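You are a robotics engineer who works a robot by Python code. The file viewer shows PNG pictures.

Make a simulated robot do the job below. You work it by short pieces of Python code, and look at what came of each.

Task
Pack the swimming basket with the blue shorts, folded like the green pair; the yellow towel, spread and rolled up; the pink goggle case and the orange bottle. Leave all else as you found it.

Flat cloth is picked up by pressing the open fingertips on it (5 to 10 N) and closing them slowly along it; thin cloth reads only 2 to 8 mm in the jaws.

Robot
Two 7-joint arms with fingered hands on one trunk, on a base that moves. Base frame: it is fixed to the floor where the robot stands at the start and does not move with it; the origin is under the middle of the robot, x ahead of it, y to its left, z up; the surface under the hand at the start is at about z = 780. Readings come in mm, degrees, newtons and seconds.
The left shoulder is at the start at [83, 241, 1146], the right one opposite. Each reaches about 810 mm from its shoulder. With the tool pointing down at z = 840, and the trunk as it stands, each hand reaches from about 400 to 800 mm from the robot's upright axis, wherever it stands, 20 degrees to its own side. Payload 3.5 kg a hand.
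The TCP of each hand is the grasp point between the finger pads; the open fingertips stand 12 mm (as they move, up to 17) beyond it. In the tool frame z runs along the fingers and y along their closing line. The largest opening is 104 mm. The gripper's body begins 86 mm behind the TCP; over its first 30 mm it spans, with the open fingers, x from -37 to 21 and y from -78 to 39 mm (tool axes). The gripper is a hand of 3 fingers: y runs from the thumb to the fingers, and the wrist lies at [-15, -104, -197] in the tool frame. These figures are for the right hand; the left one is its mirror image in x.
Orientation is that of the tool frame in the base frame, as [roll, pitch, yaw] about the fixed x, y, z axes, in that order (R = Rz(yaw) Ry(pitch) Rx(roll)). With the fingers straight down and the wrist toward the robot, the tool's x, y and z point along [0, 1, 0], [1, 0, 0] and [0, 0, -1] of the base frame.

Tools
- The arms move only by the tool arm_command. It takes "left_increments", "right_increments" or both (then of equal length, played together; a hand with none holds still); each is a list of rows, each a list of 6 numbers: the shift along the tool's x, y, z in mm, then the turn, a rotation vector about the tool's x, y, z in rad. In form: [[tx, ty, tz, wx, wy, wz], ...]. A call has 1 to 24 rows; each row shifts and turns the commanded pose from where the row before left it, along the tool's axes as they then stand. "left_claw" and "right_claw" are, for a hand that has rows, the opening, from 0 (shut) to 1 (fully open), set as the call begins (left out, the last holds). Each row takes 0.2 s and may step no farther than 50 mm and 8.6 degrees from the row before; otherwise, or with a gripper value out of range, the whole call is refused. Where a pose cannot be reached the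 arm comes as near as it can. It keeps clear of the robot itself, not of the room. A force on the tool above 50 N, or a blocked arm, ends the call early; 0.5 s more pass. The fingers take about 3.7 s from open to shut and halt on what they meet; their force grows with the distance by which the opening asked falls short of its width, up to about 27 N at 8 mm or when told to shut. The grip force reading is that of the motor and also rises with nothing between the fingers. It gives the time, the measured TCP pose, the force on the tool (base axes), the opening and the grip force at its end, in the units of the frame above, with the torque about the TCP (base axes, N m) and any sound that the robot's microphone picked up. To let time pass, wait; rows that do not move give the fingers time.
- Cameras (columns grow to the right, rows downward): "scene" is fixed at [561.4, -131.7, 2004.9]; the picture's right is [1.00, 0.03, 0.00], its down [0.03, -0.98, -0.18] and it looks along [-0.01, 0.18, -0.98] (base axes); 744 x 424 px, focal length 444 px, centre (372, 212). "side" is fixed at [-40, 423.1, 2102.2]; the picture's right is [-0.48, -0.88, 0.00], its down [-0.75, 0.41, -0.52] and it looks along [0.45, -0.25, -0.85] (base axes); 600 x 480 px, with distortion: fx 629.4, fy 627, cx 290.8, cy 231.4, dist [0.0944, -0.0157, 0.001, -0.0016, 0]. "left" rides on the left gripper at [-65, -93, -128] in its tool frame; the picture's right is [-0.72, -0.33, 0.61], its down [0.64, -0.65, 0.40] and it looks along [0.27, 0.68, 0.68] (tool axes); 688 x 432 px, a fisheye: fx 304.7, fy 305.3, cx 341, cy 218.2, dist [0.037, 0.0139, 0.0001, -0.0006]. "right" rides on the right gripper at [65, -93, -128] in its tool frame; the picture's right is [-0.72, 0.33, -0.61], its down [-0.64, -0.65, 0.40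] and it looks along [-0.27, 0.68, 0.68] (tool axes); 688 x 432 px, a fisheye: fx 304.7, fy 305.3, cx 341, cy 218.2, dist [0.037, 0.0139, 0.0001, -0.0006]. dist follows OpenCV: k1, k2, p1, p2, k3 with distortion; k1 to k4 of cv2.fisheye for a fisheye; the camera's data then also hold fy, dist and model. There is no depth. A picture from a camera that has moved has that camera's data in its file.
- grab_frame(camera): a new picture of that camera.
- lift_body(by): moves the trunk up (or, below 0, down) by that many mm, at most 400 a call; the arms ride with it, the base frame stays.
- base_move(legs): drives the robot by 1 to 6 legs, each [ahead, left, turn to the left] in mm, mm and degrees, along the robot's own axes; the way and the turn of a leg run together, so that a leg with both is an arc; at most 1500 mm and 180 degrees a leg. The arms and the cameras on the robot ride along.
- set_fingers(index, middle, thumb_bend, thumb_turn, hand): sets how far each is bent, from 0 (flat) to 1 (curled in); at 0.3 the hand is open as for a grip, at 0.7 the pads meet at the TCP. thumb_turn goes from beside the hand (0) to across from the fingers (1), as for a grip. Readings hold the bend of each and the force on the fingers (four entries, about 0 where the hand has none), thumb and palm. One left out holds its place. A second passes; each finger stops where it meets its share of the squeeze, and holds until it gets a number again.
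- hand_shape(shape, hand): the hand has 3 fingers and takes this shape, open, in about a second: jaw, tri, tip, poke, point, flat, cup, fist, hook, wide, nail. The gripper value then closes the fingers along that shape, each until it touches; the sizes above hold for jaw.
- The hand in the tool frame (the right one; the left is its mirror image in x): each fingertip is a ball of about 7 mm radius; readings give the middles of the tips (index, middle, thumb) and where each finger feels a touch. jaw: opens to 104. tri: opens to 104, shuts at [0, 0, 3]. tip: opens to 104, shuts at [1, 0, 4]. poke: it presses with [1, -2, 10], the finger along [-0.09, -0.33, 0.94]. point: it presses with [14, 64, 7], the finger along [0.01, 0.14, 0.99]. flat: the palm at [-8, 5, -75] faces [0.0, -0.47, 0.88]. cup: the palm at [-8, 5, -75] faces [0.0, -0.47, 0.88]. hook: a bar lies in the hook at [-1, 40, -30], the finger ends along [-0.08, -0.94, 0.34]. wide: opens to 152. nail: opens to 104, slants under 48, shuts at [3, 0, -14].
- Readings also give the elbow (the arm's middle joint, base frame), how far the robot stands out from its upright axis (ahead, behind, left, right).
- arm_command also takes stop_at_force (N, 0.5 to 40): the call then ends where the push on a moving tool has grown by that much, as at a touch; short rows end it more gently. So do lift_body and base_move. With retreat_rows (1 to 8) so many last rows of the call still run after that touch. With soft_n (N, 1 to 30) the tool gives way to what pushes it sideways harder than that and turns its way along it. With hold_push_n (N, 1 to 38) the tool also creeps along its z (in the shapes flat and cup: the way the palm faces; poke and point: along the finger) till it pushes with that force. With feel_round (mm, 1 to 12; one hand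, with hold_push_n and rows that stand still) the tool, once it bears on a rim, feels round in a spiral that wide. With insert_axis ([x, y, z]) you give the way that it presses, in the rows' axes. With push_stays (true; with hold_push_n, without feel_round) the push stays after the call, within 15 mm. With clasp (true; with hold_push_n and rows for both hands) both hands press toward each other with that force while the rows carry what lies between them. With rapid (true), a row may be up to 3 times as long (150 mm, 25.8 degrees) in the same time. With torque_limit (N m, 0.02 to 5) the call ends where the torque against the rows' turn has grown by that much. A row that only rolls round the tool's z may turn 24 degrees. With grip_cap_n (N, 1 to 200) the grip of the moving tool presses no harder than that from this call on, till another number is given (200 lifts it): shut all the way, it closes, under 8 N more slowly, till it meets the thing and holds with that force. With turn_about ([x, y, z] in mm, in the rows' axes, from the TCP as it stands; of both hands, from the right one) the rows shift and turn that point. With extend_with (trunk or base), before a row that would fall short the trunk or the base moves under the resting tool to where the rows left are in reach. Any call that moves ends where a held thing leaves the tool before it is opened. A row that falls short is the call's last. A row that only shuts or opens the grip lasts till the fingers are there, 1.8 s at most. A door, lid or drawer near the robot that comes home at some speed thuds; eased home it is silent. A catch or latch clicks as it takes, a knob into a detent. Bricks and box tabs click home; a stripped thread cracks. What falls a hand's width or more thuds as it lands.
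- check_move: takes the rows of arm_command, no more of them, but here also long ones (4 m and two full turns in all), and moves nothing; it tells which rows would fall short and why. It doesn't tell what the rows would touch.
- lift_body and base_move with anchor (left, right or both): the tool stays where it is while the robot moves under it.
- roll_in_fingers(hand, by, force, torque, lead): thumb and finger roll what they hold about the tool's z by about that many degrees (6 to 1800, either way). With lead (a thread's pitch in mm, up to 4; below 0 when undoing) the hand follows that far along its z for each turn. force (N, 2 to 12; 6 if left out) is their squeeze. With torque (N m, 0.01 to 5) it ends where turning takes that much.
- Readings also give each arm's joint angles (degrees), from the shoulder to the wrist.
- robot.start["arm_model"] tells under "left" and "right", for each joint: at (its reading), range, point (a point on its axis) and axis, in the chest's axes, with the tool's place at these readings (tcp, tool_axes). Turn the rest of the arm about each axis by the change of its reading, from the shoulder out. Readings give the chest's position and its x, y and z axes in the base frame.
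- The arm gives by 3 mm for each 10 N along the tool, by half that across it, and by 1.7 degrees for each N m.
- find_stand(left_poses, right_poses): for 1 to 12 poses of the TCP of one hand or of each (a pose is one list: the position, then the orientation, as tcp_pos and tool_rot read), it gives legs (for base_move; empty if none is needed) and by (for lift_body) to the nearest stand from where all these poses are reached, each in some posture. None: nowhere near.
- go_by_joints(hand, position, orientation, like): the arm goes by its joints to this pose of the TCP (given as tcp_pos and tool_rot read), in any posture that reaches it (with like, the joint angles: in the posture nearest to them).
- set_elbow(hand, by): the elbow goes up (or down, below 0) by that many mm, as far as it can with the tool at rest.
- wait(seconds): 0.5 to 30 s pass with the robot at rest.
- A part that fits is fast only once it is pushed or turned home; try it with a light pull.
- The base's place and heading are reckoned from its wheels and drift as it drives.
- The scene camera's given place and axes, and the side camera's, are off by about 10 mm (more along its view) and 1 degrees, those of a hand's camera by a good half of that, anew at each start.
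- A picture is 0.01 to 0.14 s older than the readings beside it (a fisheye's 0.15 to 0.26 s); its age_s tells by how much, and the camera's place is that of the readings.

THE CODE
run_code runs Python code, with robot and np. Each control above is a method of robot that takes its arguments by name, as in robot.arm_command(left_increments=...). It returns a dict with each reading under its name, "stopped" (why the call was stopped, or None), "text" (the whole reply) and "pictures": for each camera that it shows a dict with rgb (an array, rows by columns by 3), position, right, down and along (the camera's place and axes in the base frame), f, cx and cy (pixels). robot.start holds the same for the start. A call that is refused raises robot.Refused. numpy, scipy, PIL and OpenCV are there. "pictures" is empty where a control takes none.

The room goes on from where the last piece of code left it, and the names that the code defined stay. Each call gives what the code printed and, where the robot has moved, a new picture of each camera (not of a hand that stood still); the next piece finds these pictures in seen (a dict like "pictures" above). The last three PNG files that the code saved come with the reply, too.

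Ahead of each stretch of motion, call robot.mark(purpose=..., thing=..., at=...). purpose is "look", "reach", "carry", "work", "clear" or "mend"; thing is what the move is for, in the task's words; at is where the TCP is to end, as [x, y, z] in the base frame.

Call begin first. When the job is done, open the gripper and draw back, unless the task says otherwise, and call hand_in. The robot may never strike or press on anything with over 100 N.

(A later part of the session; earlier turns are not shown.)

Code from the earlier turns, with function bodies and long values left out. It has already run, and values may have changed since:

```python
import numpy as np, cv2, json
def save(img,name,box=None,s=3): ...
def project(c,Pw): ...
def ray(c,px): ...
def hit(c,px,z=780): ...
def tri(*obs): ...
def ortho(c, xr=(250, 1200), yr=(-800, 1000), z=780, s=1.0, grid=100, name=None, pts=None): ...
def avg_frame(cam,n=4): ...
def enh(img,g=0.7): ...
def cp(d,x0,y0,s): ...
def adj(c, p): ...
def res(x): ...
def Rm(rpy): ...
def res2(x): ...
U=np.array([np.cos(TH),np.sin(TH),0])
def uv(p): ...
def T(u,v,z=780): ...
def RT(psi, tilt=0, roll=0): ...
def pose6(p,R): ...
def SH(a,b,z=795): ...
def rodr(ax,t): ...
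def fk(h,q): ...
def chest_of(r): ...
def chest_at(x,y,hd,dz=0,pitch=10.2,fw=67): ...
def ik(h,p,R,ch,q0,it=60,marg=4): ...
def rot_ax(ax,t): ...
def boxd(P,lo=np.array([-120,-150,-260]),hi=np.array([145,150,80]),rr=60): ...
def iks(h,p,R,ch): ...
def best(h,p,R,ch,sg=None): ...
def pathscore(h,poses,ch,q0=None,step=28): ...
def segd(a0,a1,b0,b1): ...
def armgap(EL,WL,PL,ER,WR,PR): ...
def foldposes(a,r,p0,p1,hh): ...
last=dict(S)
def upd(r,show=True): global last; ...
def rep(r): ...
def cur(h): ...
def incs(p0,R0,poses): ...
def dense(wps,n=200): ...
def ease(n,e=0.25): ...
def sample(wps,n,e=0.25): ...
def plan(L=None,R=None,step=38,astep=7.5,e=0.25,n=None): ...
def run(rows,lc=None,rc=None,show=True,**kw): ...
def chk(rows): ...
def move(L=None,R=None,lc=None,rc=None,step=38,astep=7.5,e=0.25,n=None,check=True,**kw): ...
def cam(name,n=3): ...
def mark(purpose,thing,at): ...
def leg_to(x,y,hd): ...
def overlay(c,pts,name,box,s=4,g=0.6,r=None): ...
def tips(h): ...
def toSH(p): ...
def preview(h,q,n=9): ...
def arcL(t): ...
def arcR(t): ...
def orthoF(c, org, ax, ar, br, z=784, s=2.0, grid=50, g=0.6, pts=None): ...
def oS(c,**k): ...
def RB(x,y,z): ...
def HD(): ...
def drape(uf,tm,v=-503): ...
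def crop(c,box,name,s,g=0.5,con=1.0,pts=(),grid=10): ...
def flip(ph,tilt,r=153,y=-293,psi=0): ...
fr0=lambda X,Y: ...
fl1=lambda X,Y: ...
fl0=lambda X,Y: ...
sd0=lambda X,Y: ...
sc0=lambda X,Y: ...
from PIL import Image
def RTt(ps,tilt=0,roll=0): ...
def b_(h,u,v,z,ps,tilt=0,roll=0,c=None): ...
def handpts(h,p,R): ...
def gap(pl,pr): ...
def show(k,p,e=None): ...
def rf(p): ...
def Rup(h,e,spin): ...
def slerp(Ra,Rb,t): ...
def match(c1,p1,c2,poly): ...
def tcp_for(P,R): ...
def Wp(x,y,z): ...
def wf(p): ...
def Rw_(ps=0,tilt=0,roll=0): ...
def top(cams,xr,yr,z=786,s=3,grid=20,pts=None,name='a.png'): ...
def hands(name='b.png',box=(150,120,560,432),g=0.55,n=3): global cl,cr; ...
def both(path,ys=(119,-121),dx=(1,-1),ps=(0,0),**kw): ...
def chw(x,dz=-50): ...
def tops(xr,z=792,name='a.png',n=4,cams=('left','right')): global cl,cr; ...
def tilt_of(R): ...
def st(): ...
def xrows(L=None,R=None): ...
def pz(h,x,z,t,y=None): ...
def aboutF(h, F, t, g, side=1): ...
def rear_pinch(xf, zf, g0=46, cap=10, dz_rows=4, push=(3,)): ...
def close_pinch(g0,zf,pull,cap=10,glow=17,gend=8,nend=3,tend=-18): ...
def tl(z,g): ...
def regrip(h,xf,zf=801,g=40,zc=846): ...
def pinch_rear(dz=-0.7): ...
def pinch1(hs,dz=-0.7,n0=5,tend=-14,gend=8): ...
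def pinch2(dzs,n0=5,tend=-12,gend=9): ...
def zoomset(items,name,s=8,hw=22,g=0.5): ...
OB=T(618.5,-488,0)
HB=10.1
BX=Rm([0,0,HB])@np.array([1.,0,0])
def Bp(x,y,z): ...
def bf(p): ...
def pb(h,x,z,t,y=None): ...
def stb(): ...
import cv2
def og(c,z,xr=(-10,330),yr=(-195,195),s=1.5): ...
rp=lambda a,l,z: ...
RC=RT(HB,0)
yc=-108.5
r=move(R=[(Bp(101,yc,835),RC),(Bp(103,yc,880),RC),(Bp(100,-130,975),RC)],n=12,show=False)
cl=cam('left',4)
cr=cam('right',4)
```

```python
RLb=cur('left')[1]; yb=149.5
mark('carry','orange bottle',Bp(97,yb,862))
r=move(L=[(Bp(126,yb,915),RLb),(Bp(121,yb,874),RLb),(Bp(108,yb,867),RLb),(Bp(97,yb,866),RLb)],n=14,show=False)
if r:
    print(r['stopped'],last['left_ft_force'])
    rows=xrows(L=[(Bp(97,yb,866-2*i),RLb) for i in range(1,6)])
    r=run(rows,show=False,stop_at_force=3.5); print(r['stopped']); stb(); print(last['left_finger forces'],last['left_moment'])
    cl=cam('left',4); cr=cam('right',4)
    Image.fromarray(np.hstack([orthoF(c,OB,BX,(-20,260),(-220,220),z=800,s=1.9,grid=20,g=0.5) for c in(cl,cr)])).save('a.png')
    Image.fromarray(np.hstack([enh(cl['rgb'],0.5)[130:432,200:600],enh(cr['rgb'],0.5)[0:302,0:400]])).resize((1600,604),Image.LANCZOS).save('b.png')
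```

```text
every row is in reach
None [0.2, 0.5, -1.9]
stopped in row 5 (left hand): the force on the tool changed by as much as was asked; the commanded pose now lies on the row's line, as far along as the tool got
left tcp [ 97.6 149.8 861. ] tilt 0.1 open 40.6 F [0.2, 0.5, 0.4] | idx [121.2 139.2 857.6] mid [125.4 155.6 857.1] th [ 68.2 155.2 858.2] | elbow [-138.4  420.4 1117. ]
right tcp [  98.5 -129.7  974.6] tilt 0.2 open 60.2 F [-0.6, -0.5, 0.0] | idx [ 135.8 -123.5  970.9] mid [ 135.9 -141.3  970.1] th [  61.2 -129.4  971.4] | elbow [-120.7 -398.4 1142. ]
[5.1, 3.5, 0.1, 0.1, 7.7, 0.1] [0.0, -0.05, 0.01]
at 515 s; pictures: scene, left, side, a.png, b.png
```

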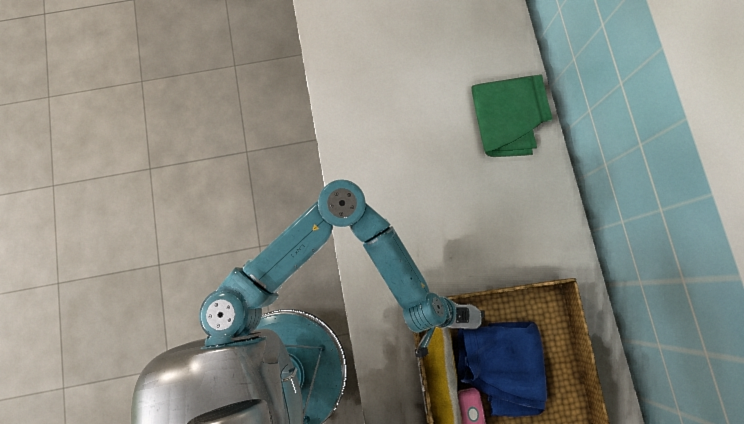

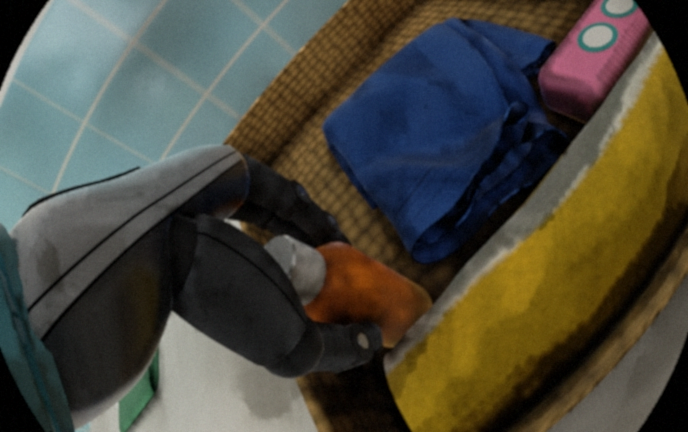

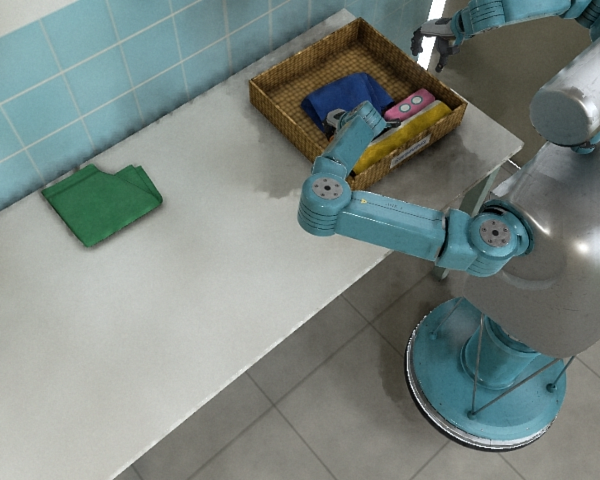

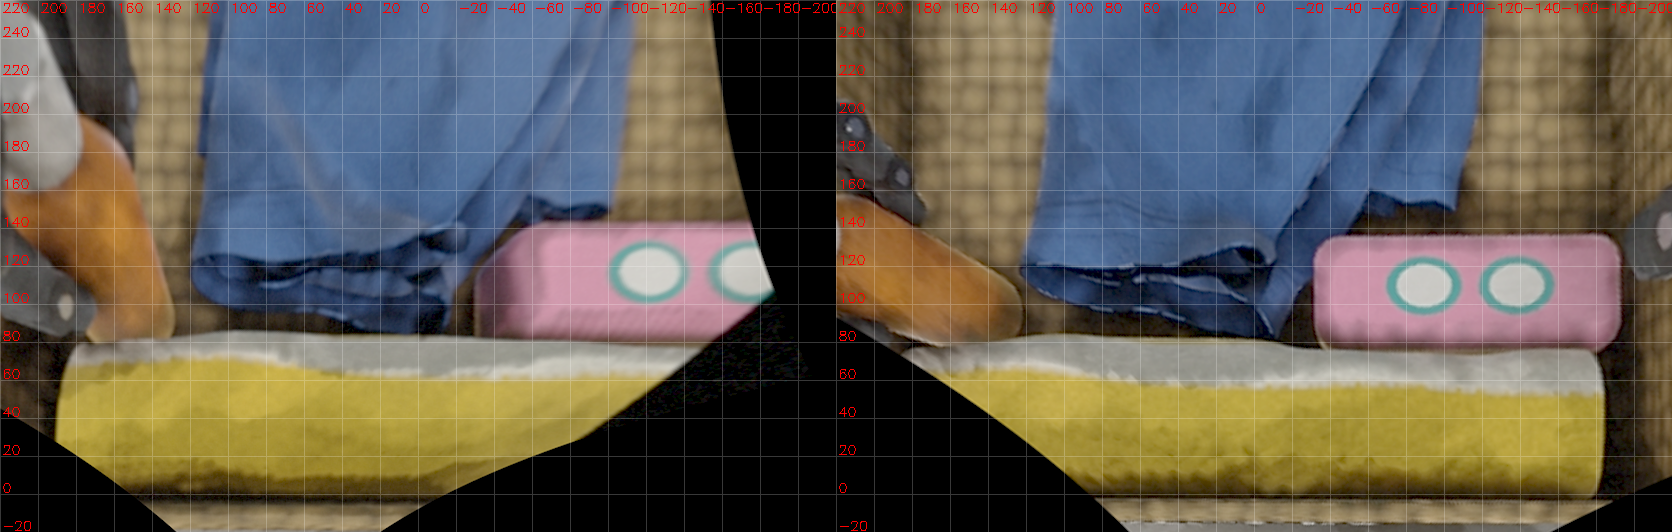

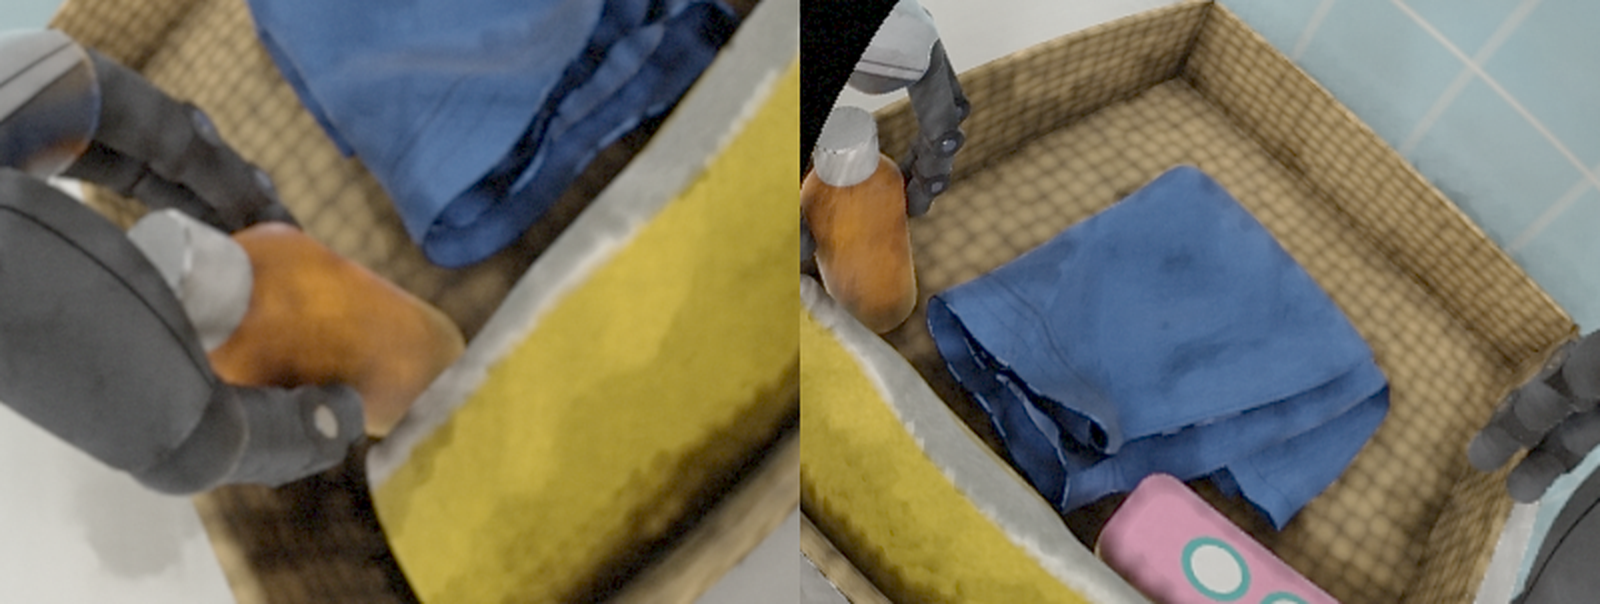

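```python
mark('clear','orange bottle',Bp(0,165,1010))
r=run(xrows(L=[cur('left')]*5),lc=68/104,show=False); print(r['stopped'],last['left_opening'],last['left_ft_force'])
r=move(L=[(Bp(97.5,yb,900),RLb),(Bp(96,yb,950),RLb),(Bp(60,156,995),RLb),(Bp(0,165,1010),RLb)],R=[(Bp(60,-145,1000),RC),(Bp(0,-160,1010),RC)],lc=0.8,rc=0.8,n=16,show=False)
print(r['stopped']); stb(); print(last['text'][-300:])
cl=cam('left',6); cr=cam('right',6); cs=cam('scene',6); cd=cam('side',6)
Image.fromarray(np.hstack([orthoF(c,OB,BX,(-30,420),(-220,220),z=815,s=1.9,grid=40,g=0.5) for c in(cl,cr)])).save('a.png')
crop(cd,(240,10,480,210),'b.png',6,grid=20)
```

```text
None 67.7 [-0.3, 0.3, -0.3]
every row is in reach
None
left tcp [  -0.3  164.6 1009.6] tilt 0.2 open 83.1 F [-0.7, -0.9, 0.1] | idx [  46.7  149.6 1005.7] mid [  49.5  167.3 1004.8] th [ -49.1  172.7 1006.8] | elbow [-194.2  460.8 1187. ]
right tcp [  -0.3 -159.9 1009.7] tilt 0.2 open 83.1 F [-0.5, 0.2, 0.8] | idx [  47.3 -153.4 1006. ] mid [  47.9 -171.3 1006. ] th [ -49.3 -159.  1006.4] | elbow [-160.5 -445.1 1161. ]
rn about the tool's z of: [130.0, -230.0]
trunk travel left (down, up): [-197.0, 557.0]
robot x, y, heading: [233.7, -433.8, 10.6]
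stands out: [560.0, 240.0, 520.0, 510.0]
chest position: [316.4, -417.2, 1103.7]
chest axes: [[0.9581, 0.1788, -0.2239], [-0.1835, 0.983, 0.0], [0.2201, 0.0411, 0.9746]]
at 521 s; pictures: scene, right, left, side, a.png, b.png
```

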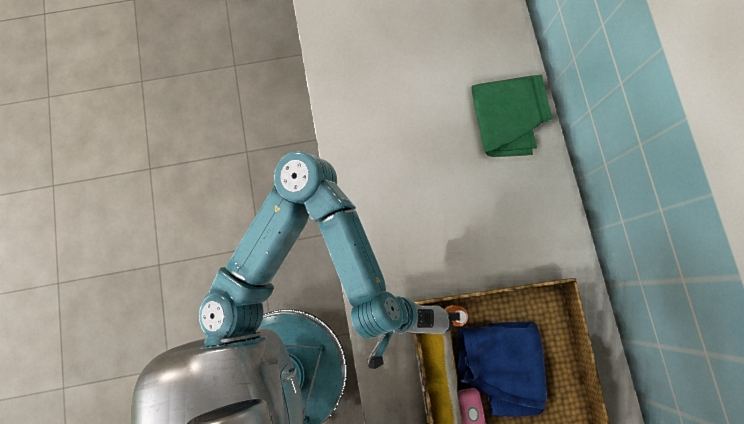

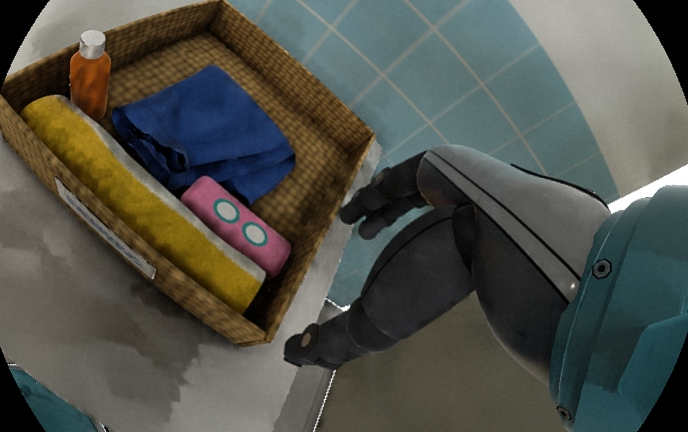

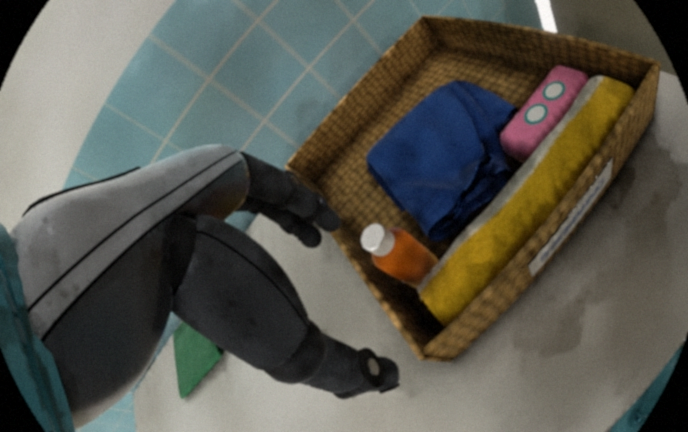

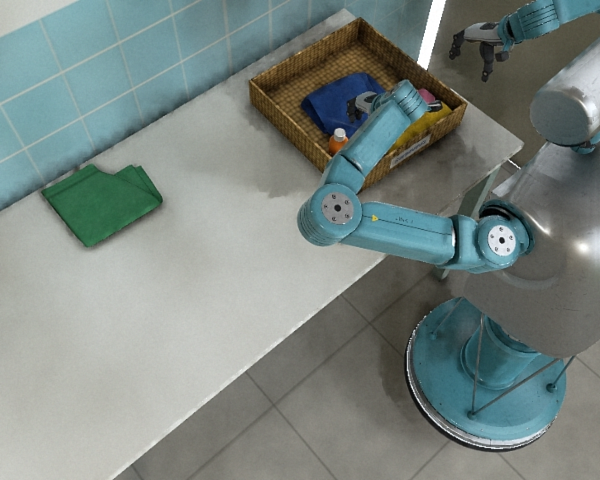

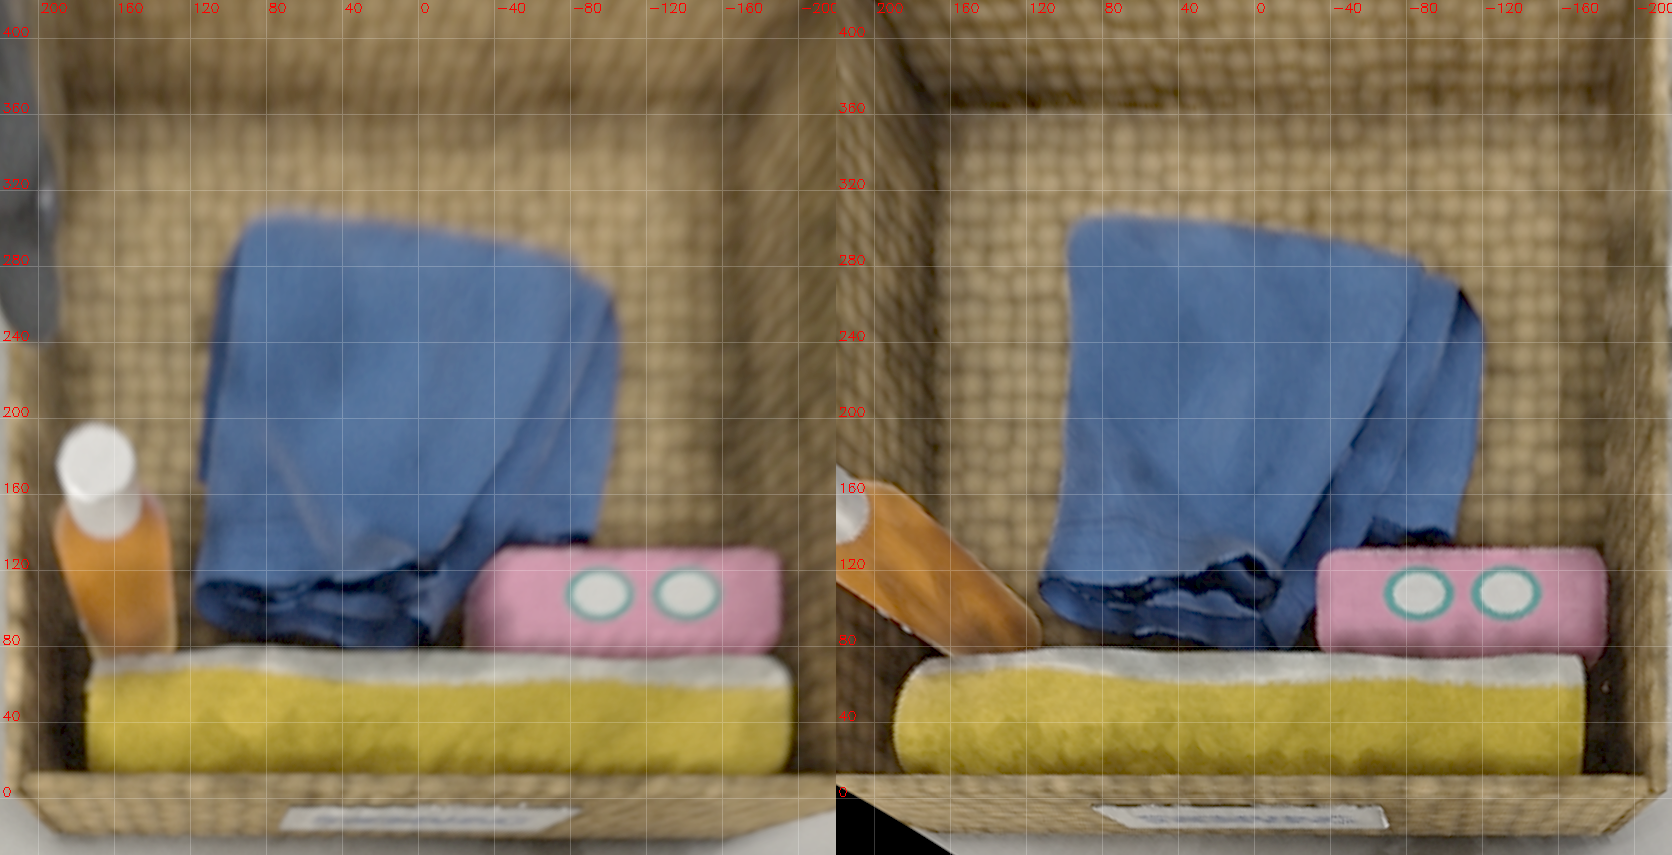

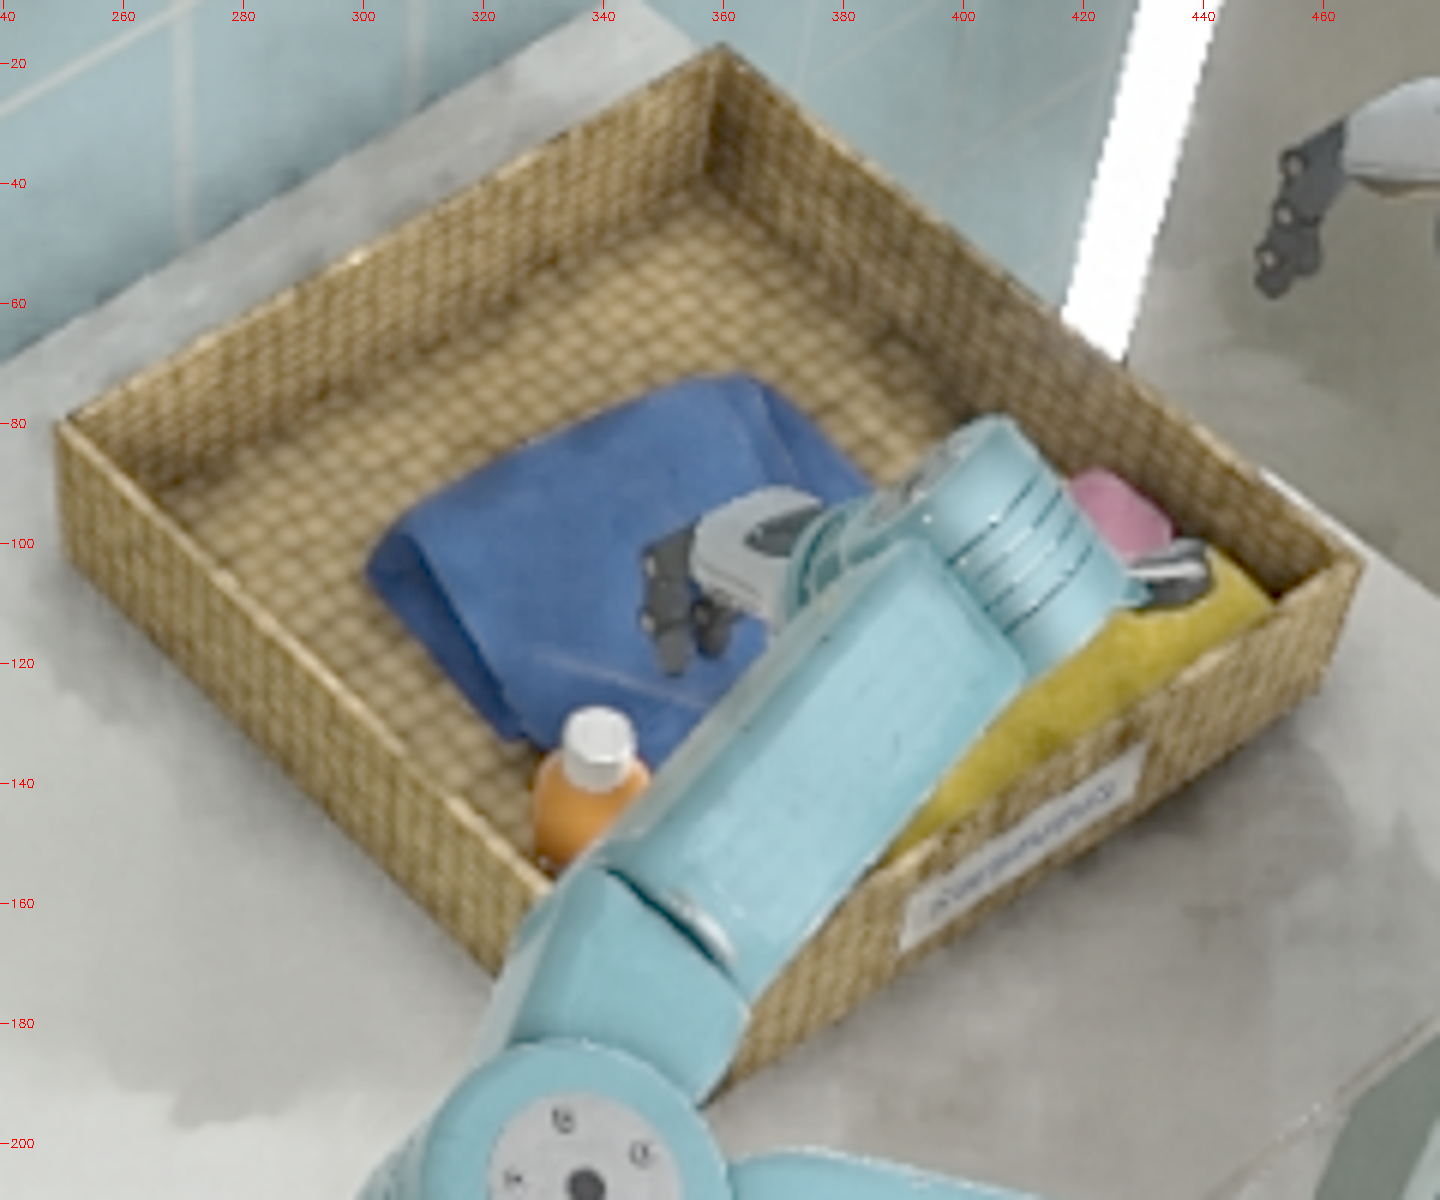

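```python
s0=robot.start['pictures']['scene']['rgb']; s1=cs['rgb']
im=np.hstack([enh(s0,0.6)[40:424,300:640],enh(s1,0.6)[40:424,300:640]])
Image.fromarray(im).resize((1530,864),Image.LANCZOS).save('a.png')
g=lambda a,b:np.float32(a[b[1]:b[3],b[0]:b[2]].mean(2))
for nm,b in (('green',(462,65,560,168)),('basket far-left corner',(545,265,600,325))):
    print(nm,cv2.phaseCorrelate(g(s0,b),g(s1,b)))
Image.fromarray(np.hstack([orthoF(cs,T(1025,172,0),U,(-150,150),(-150,150),z=795,s=2.4,grid=50,g=0.5),orthoF(cl,Bp(195,5,0),BX,(-150,150),(-150,150),z=808,s=2.4,grid=50,g=0.5)])).save('b.png')
```

```text
green ((-0.2988319998297939, 0.046403922881872006), 0.7551937104154516)
basket far-left corner ((-0.020144723279361898, 0.01348206390223794), 0.8255461870299445)
at 521 s; pictures: a.png, b.png
```

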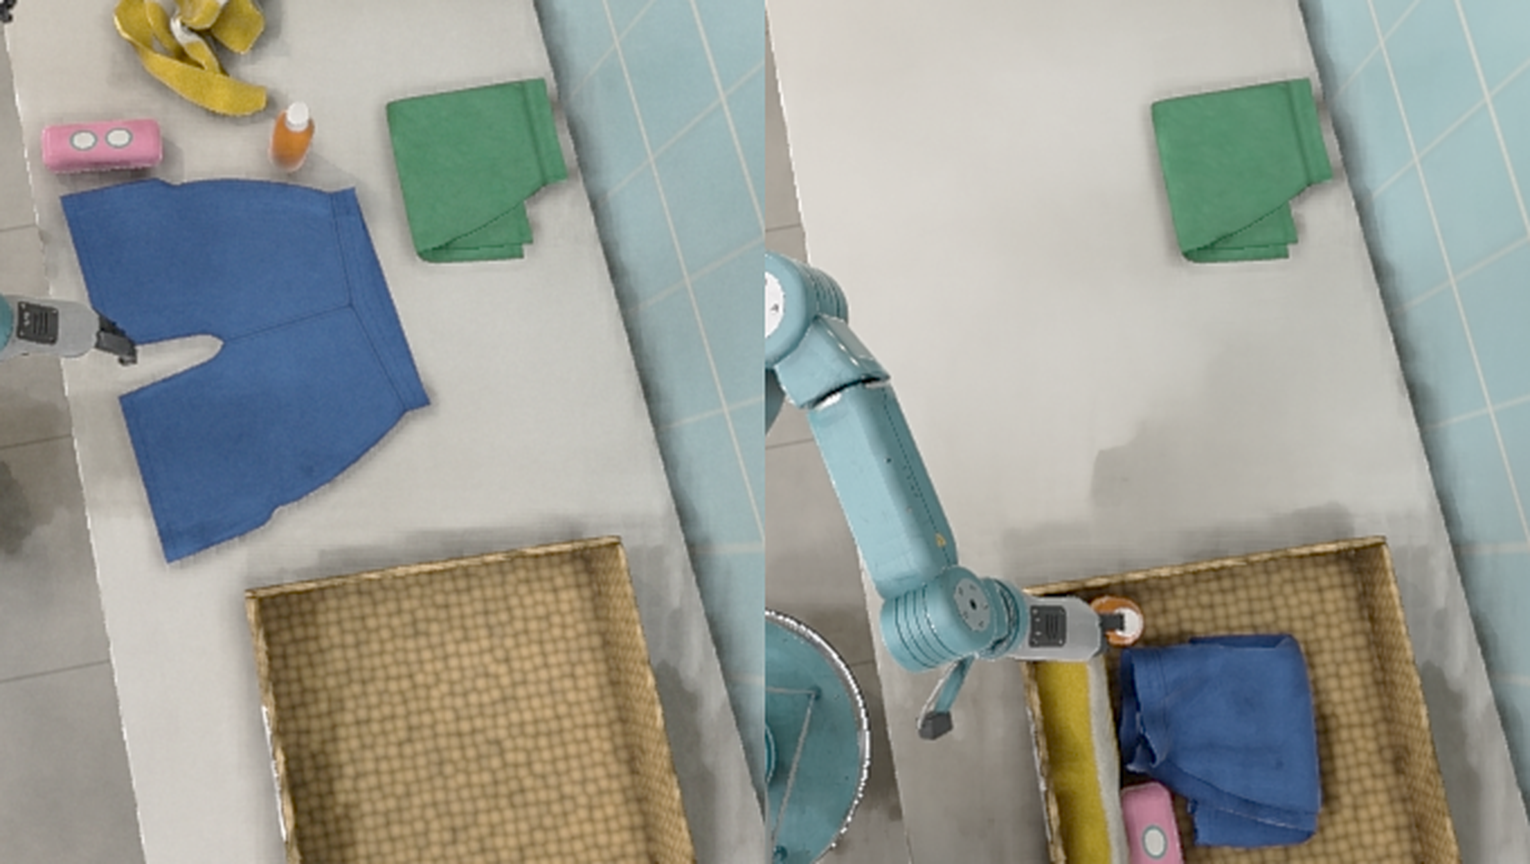

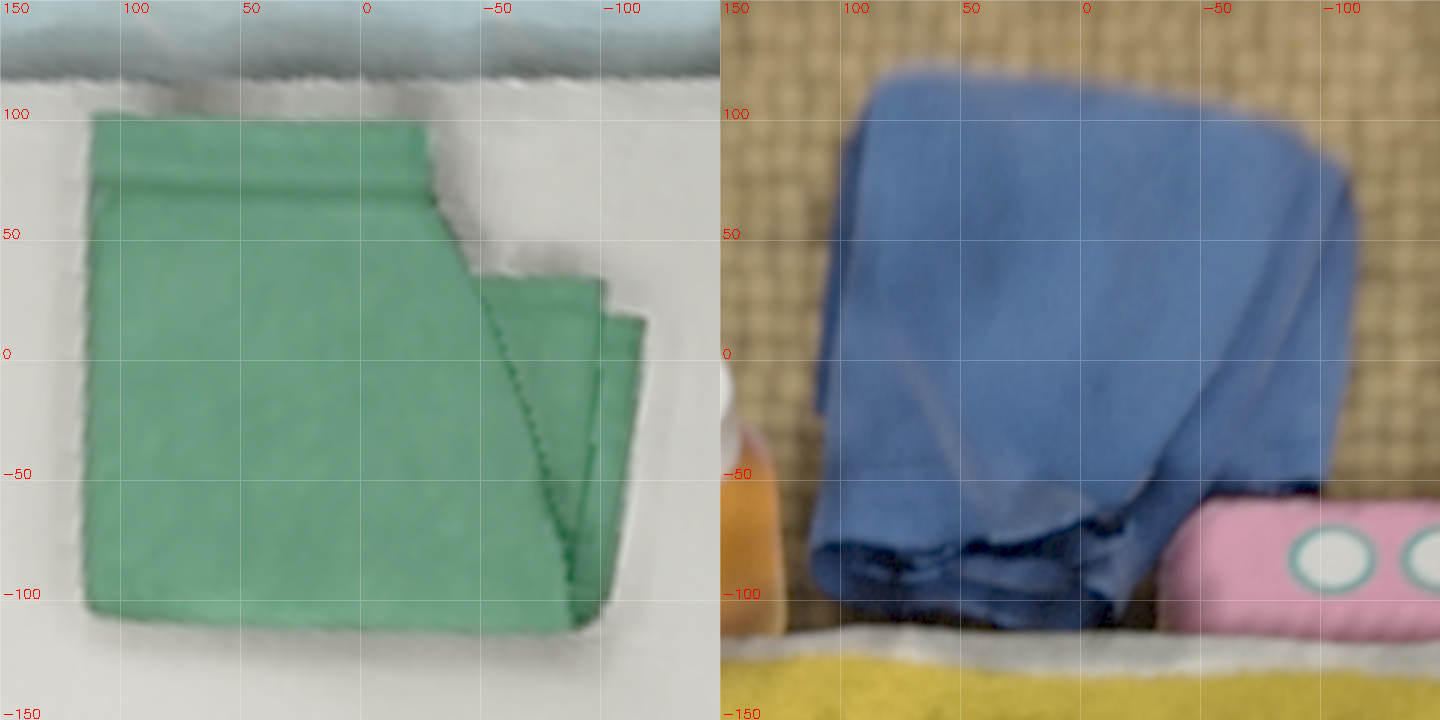

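Request:
hand_in()

```text
Handed in.
```

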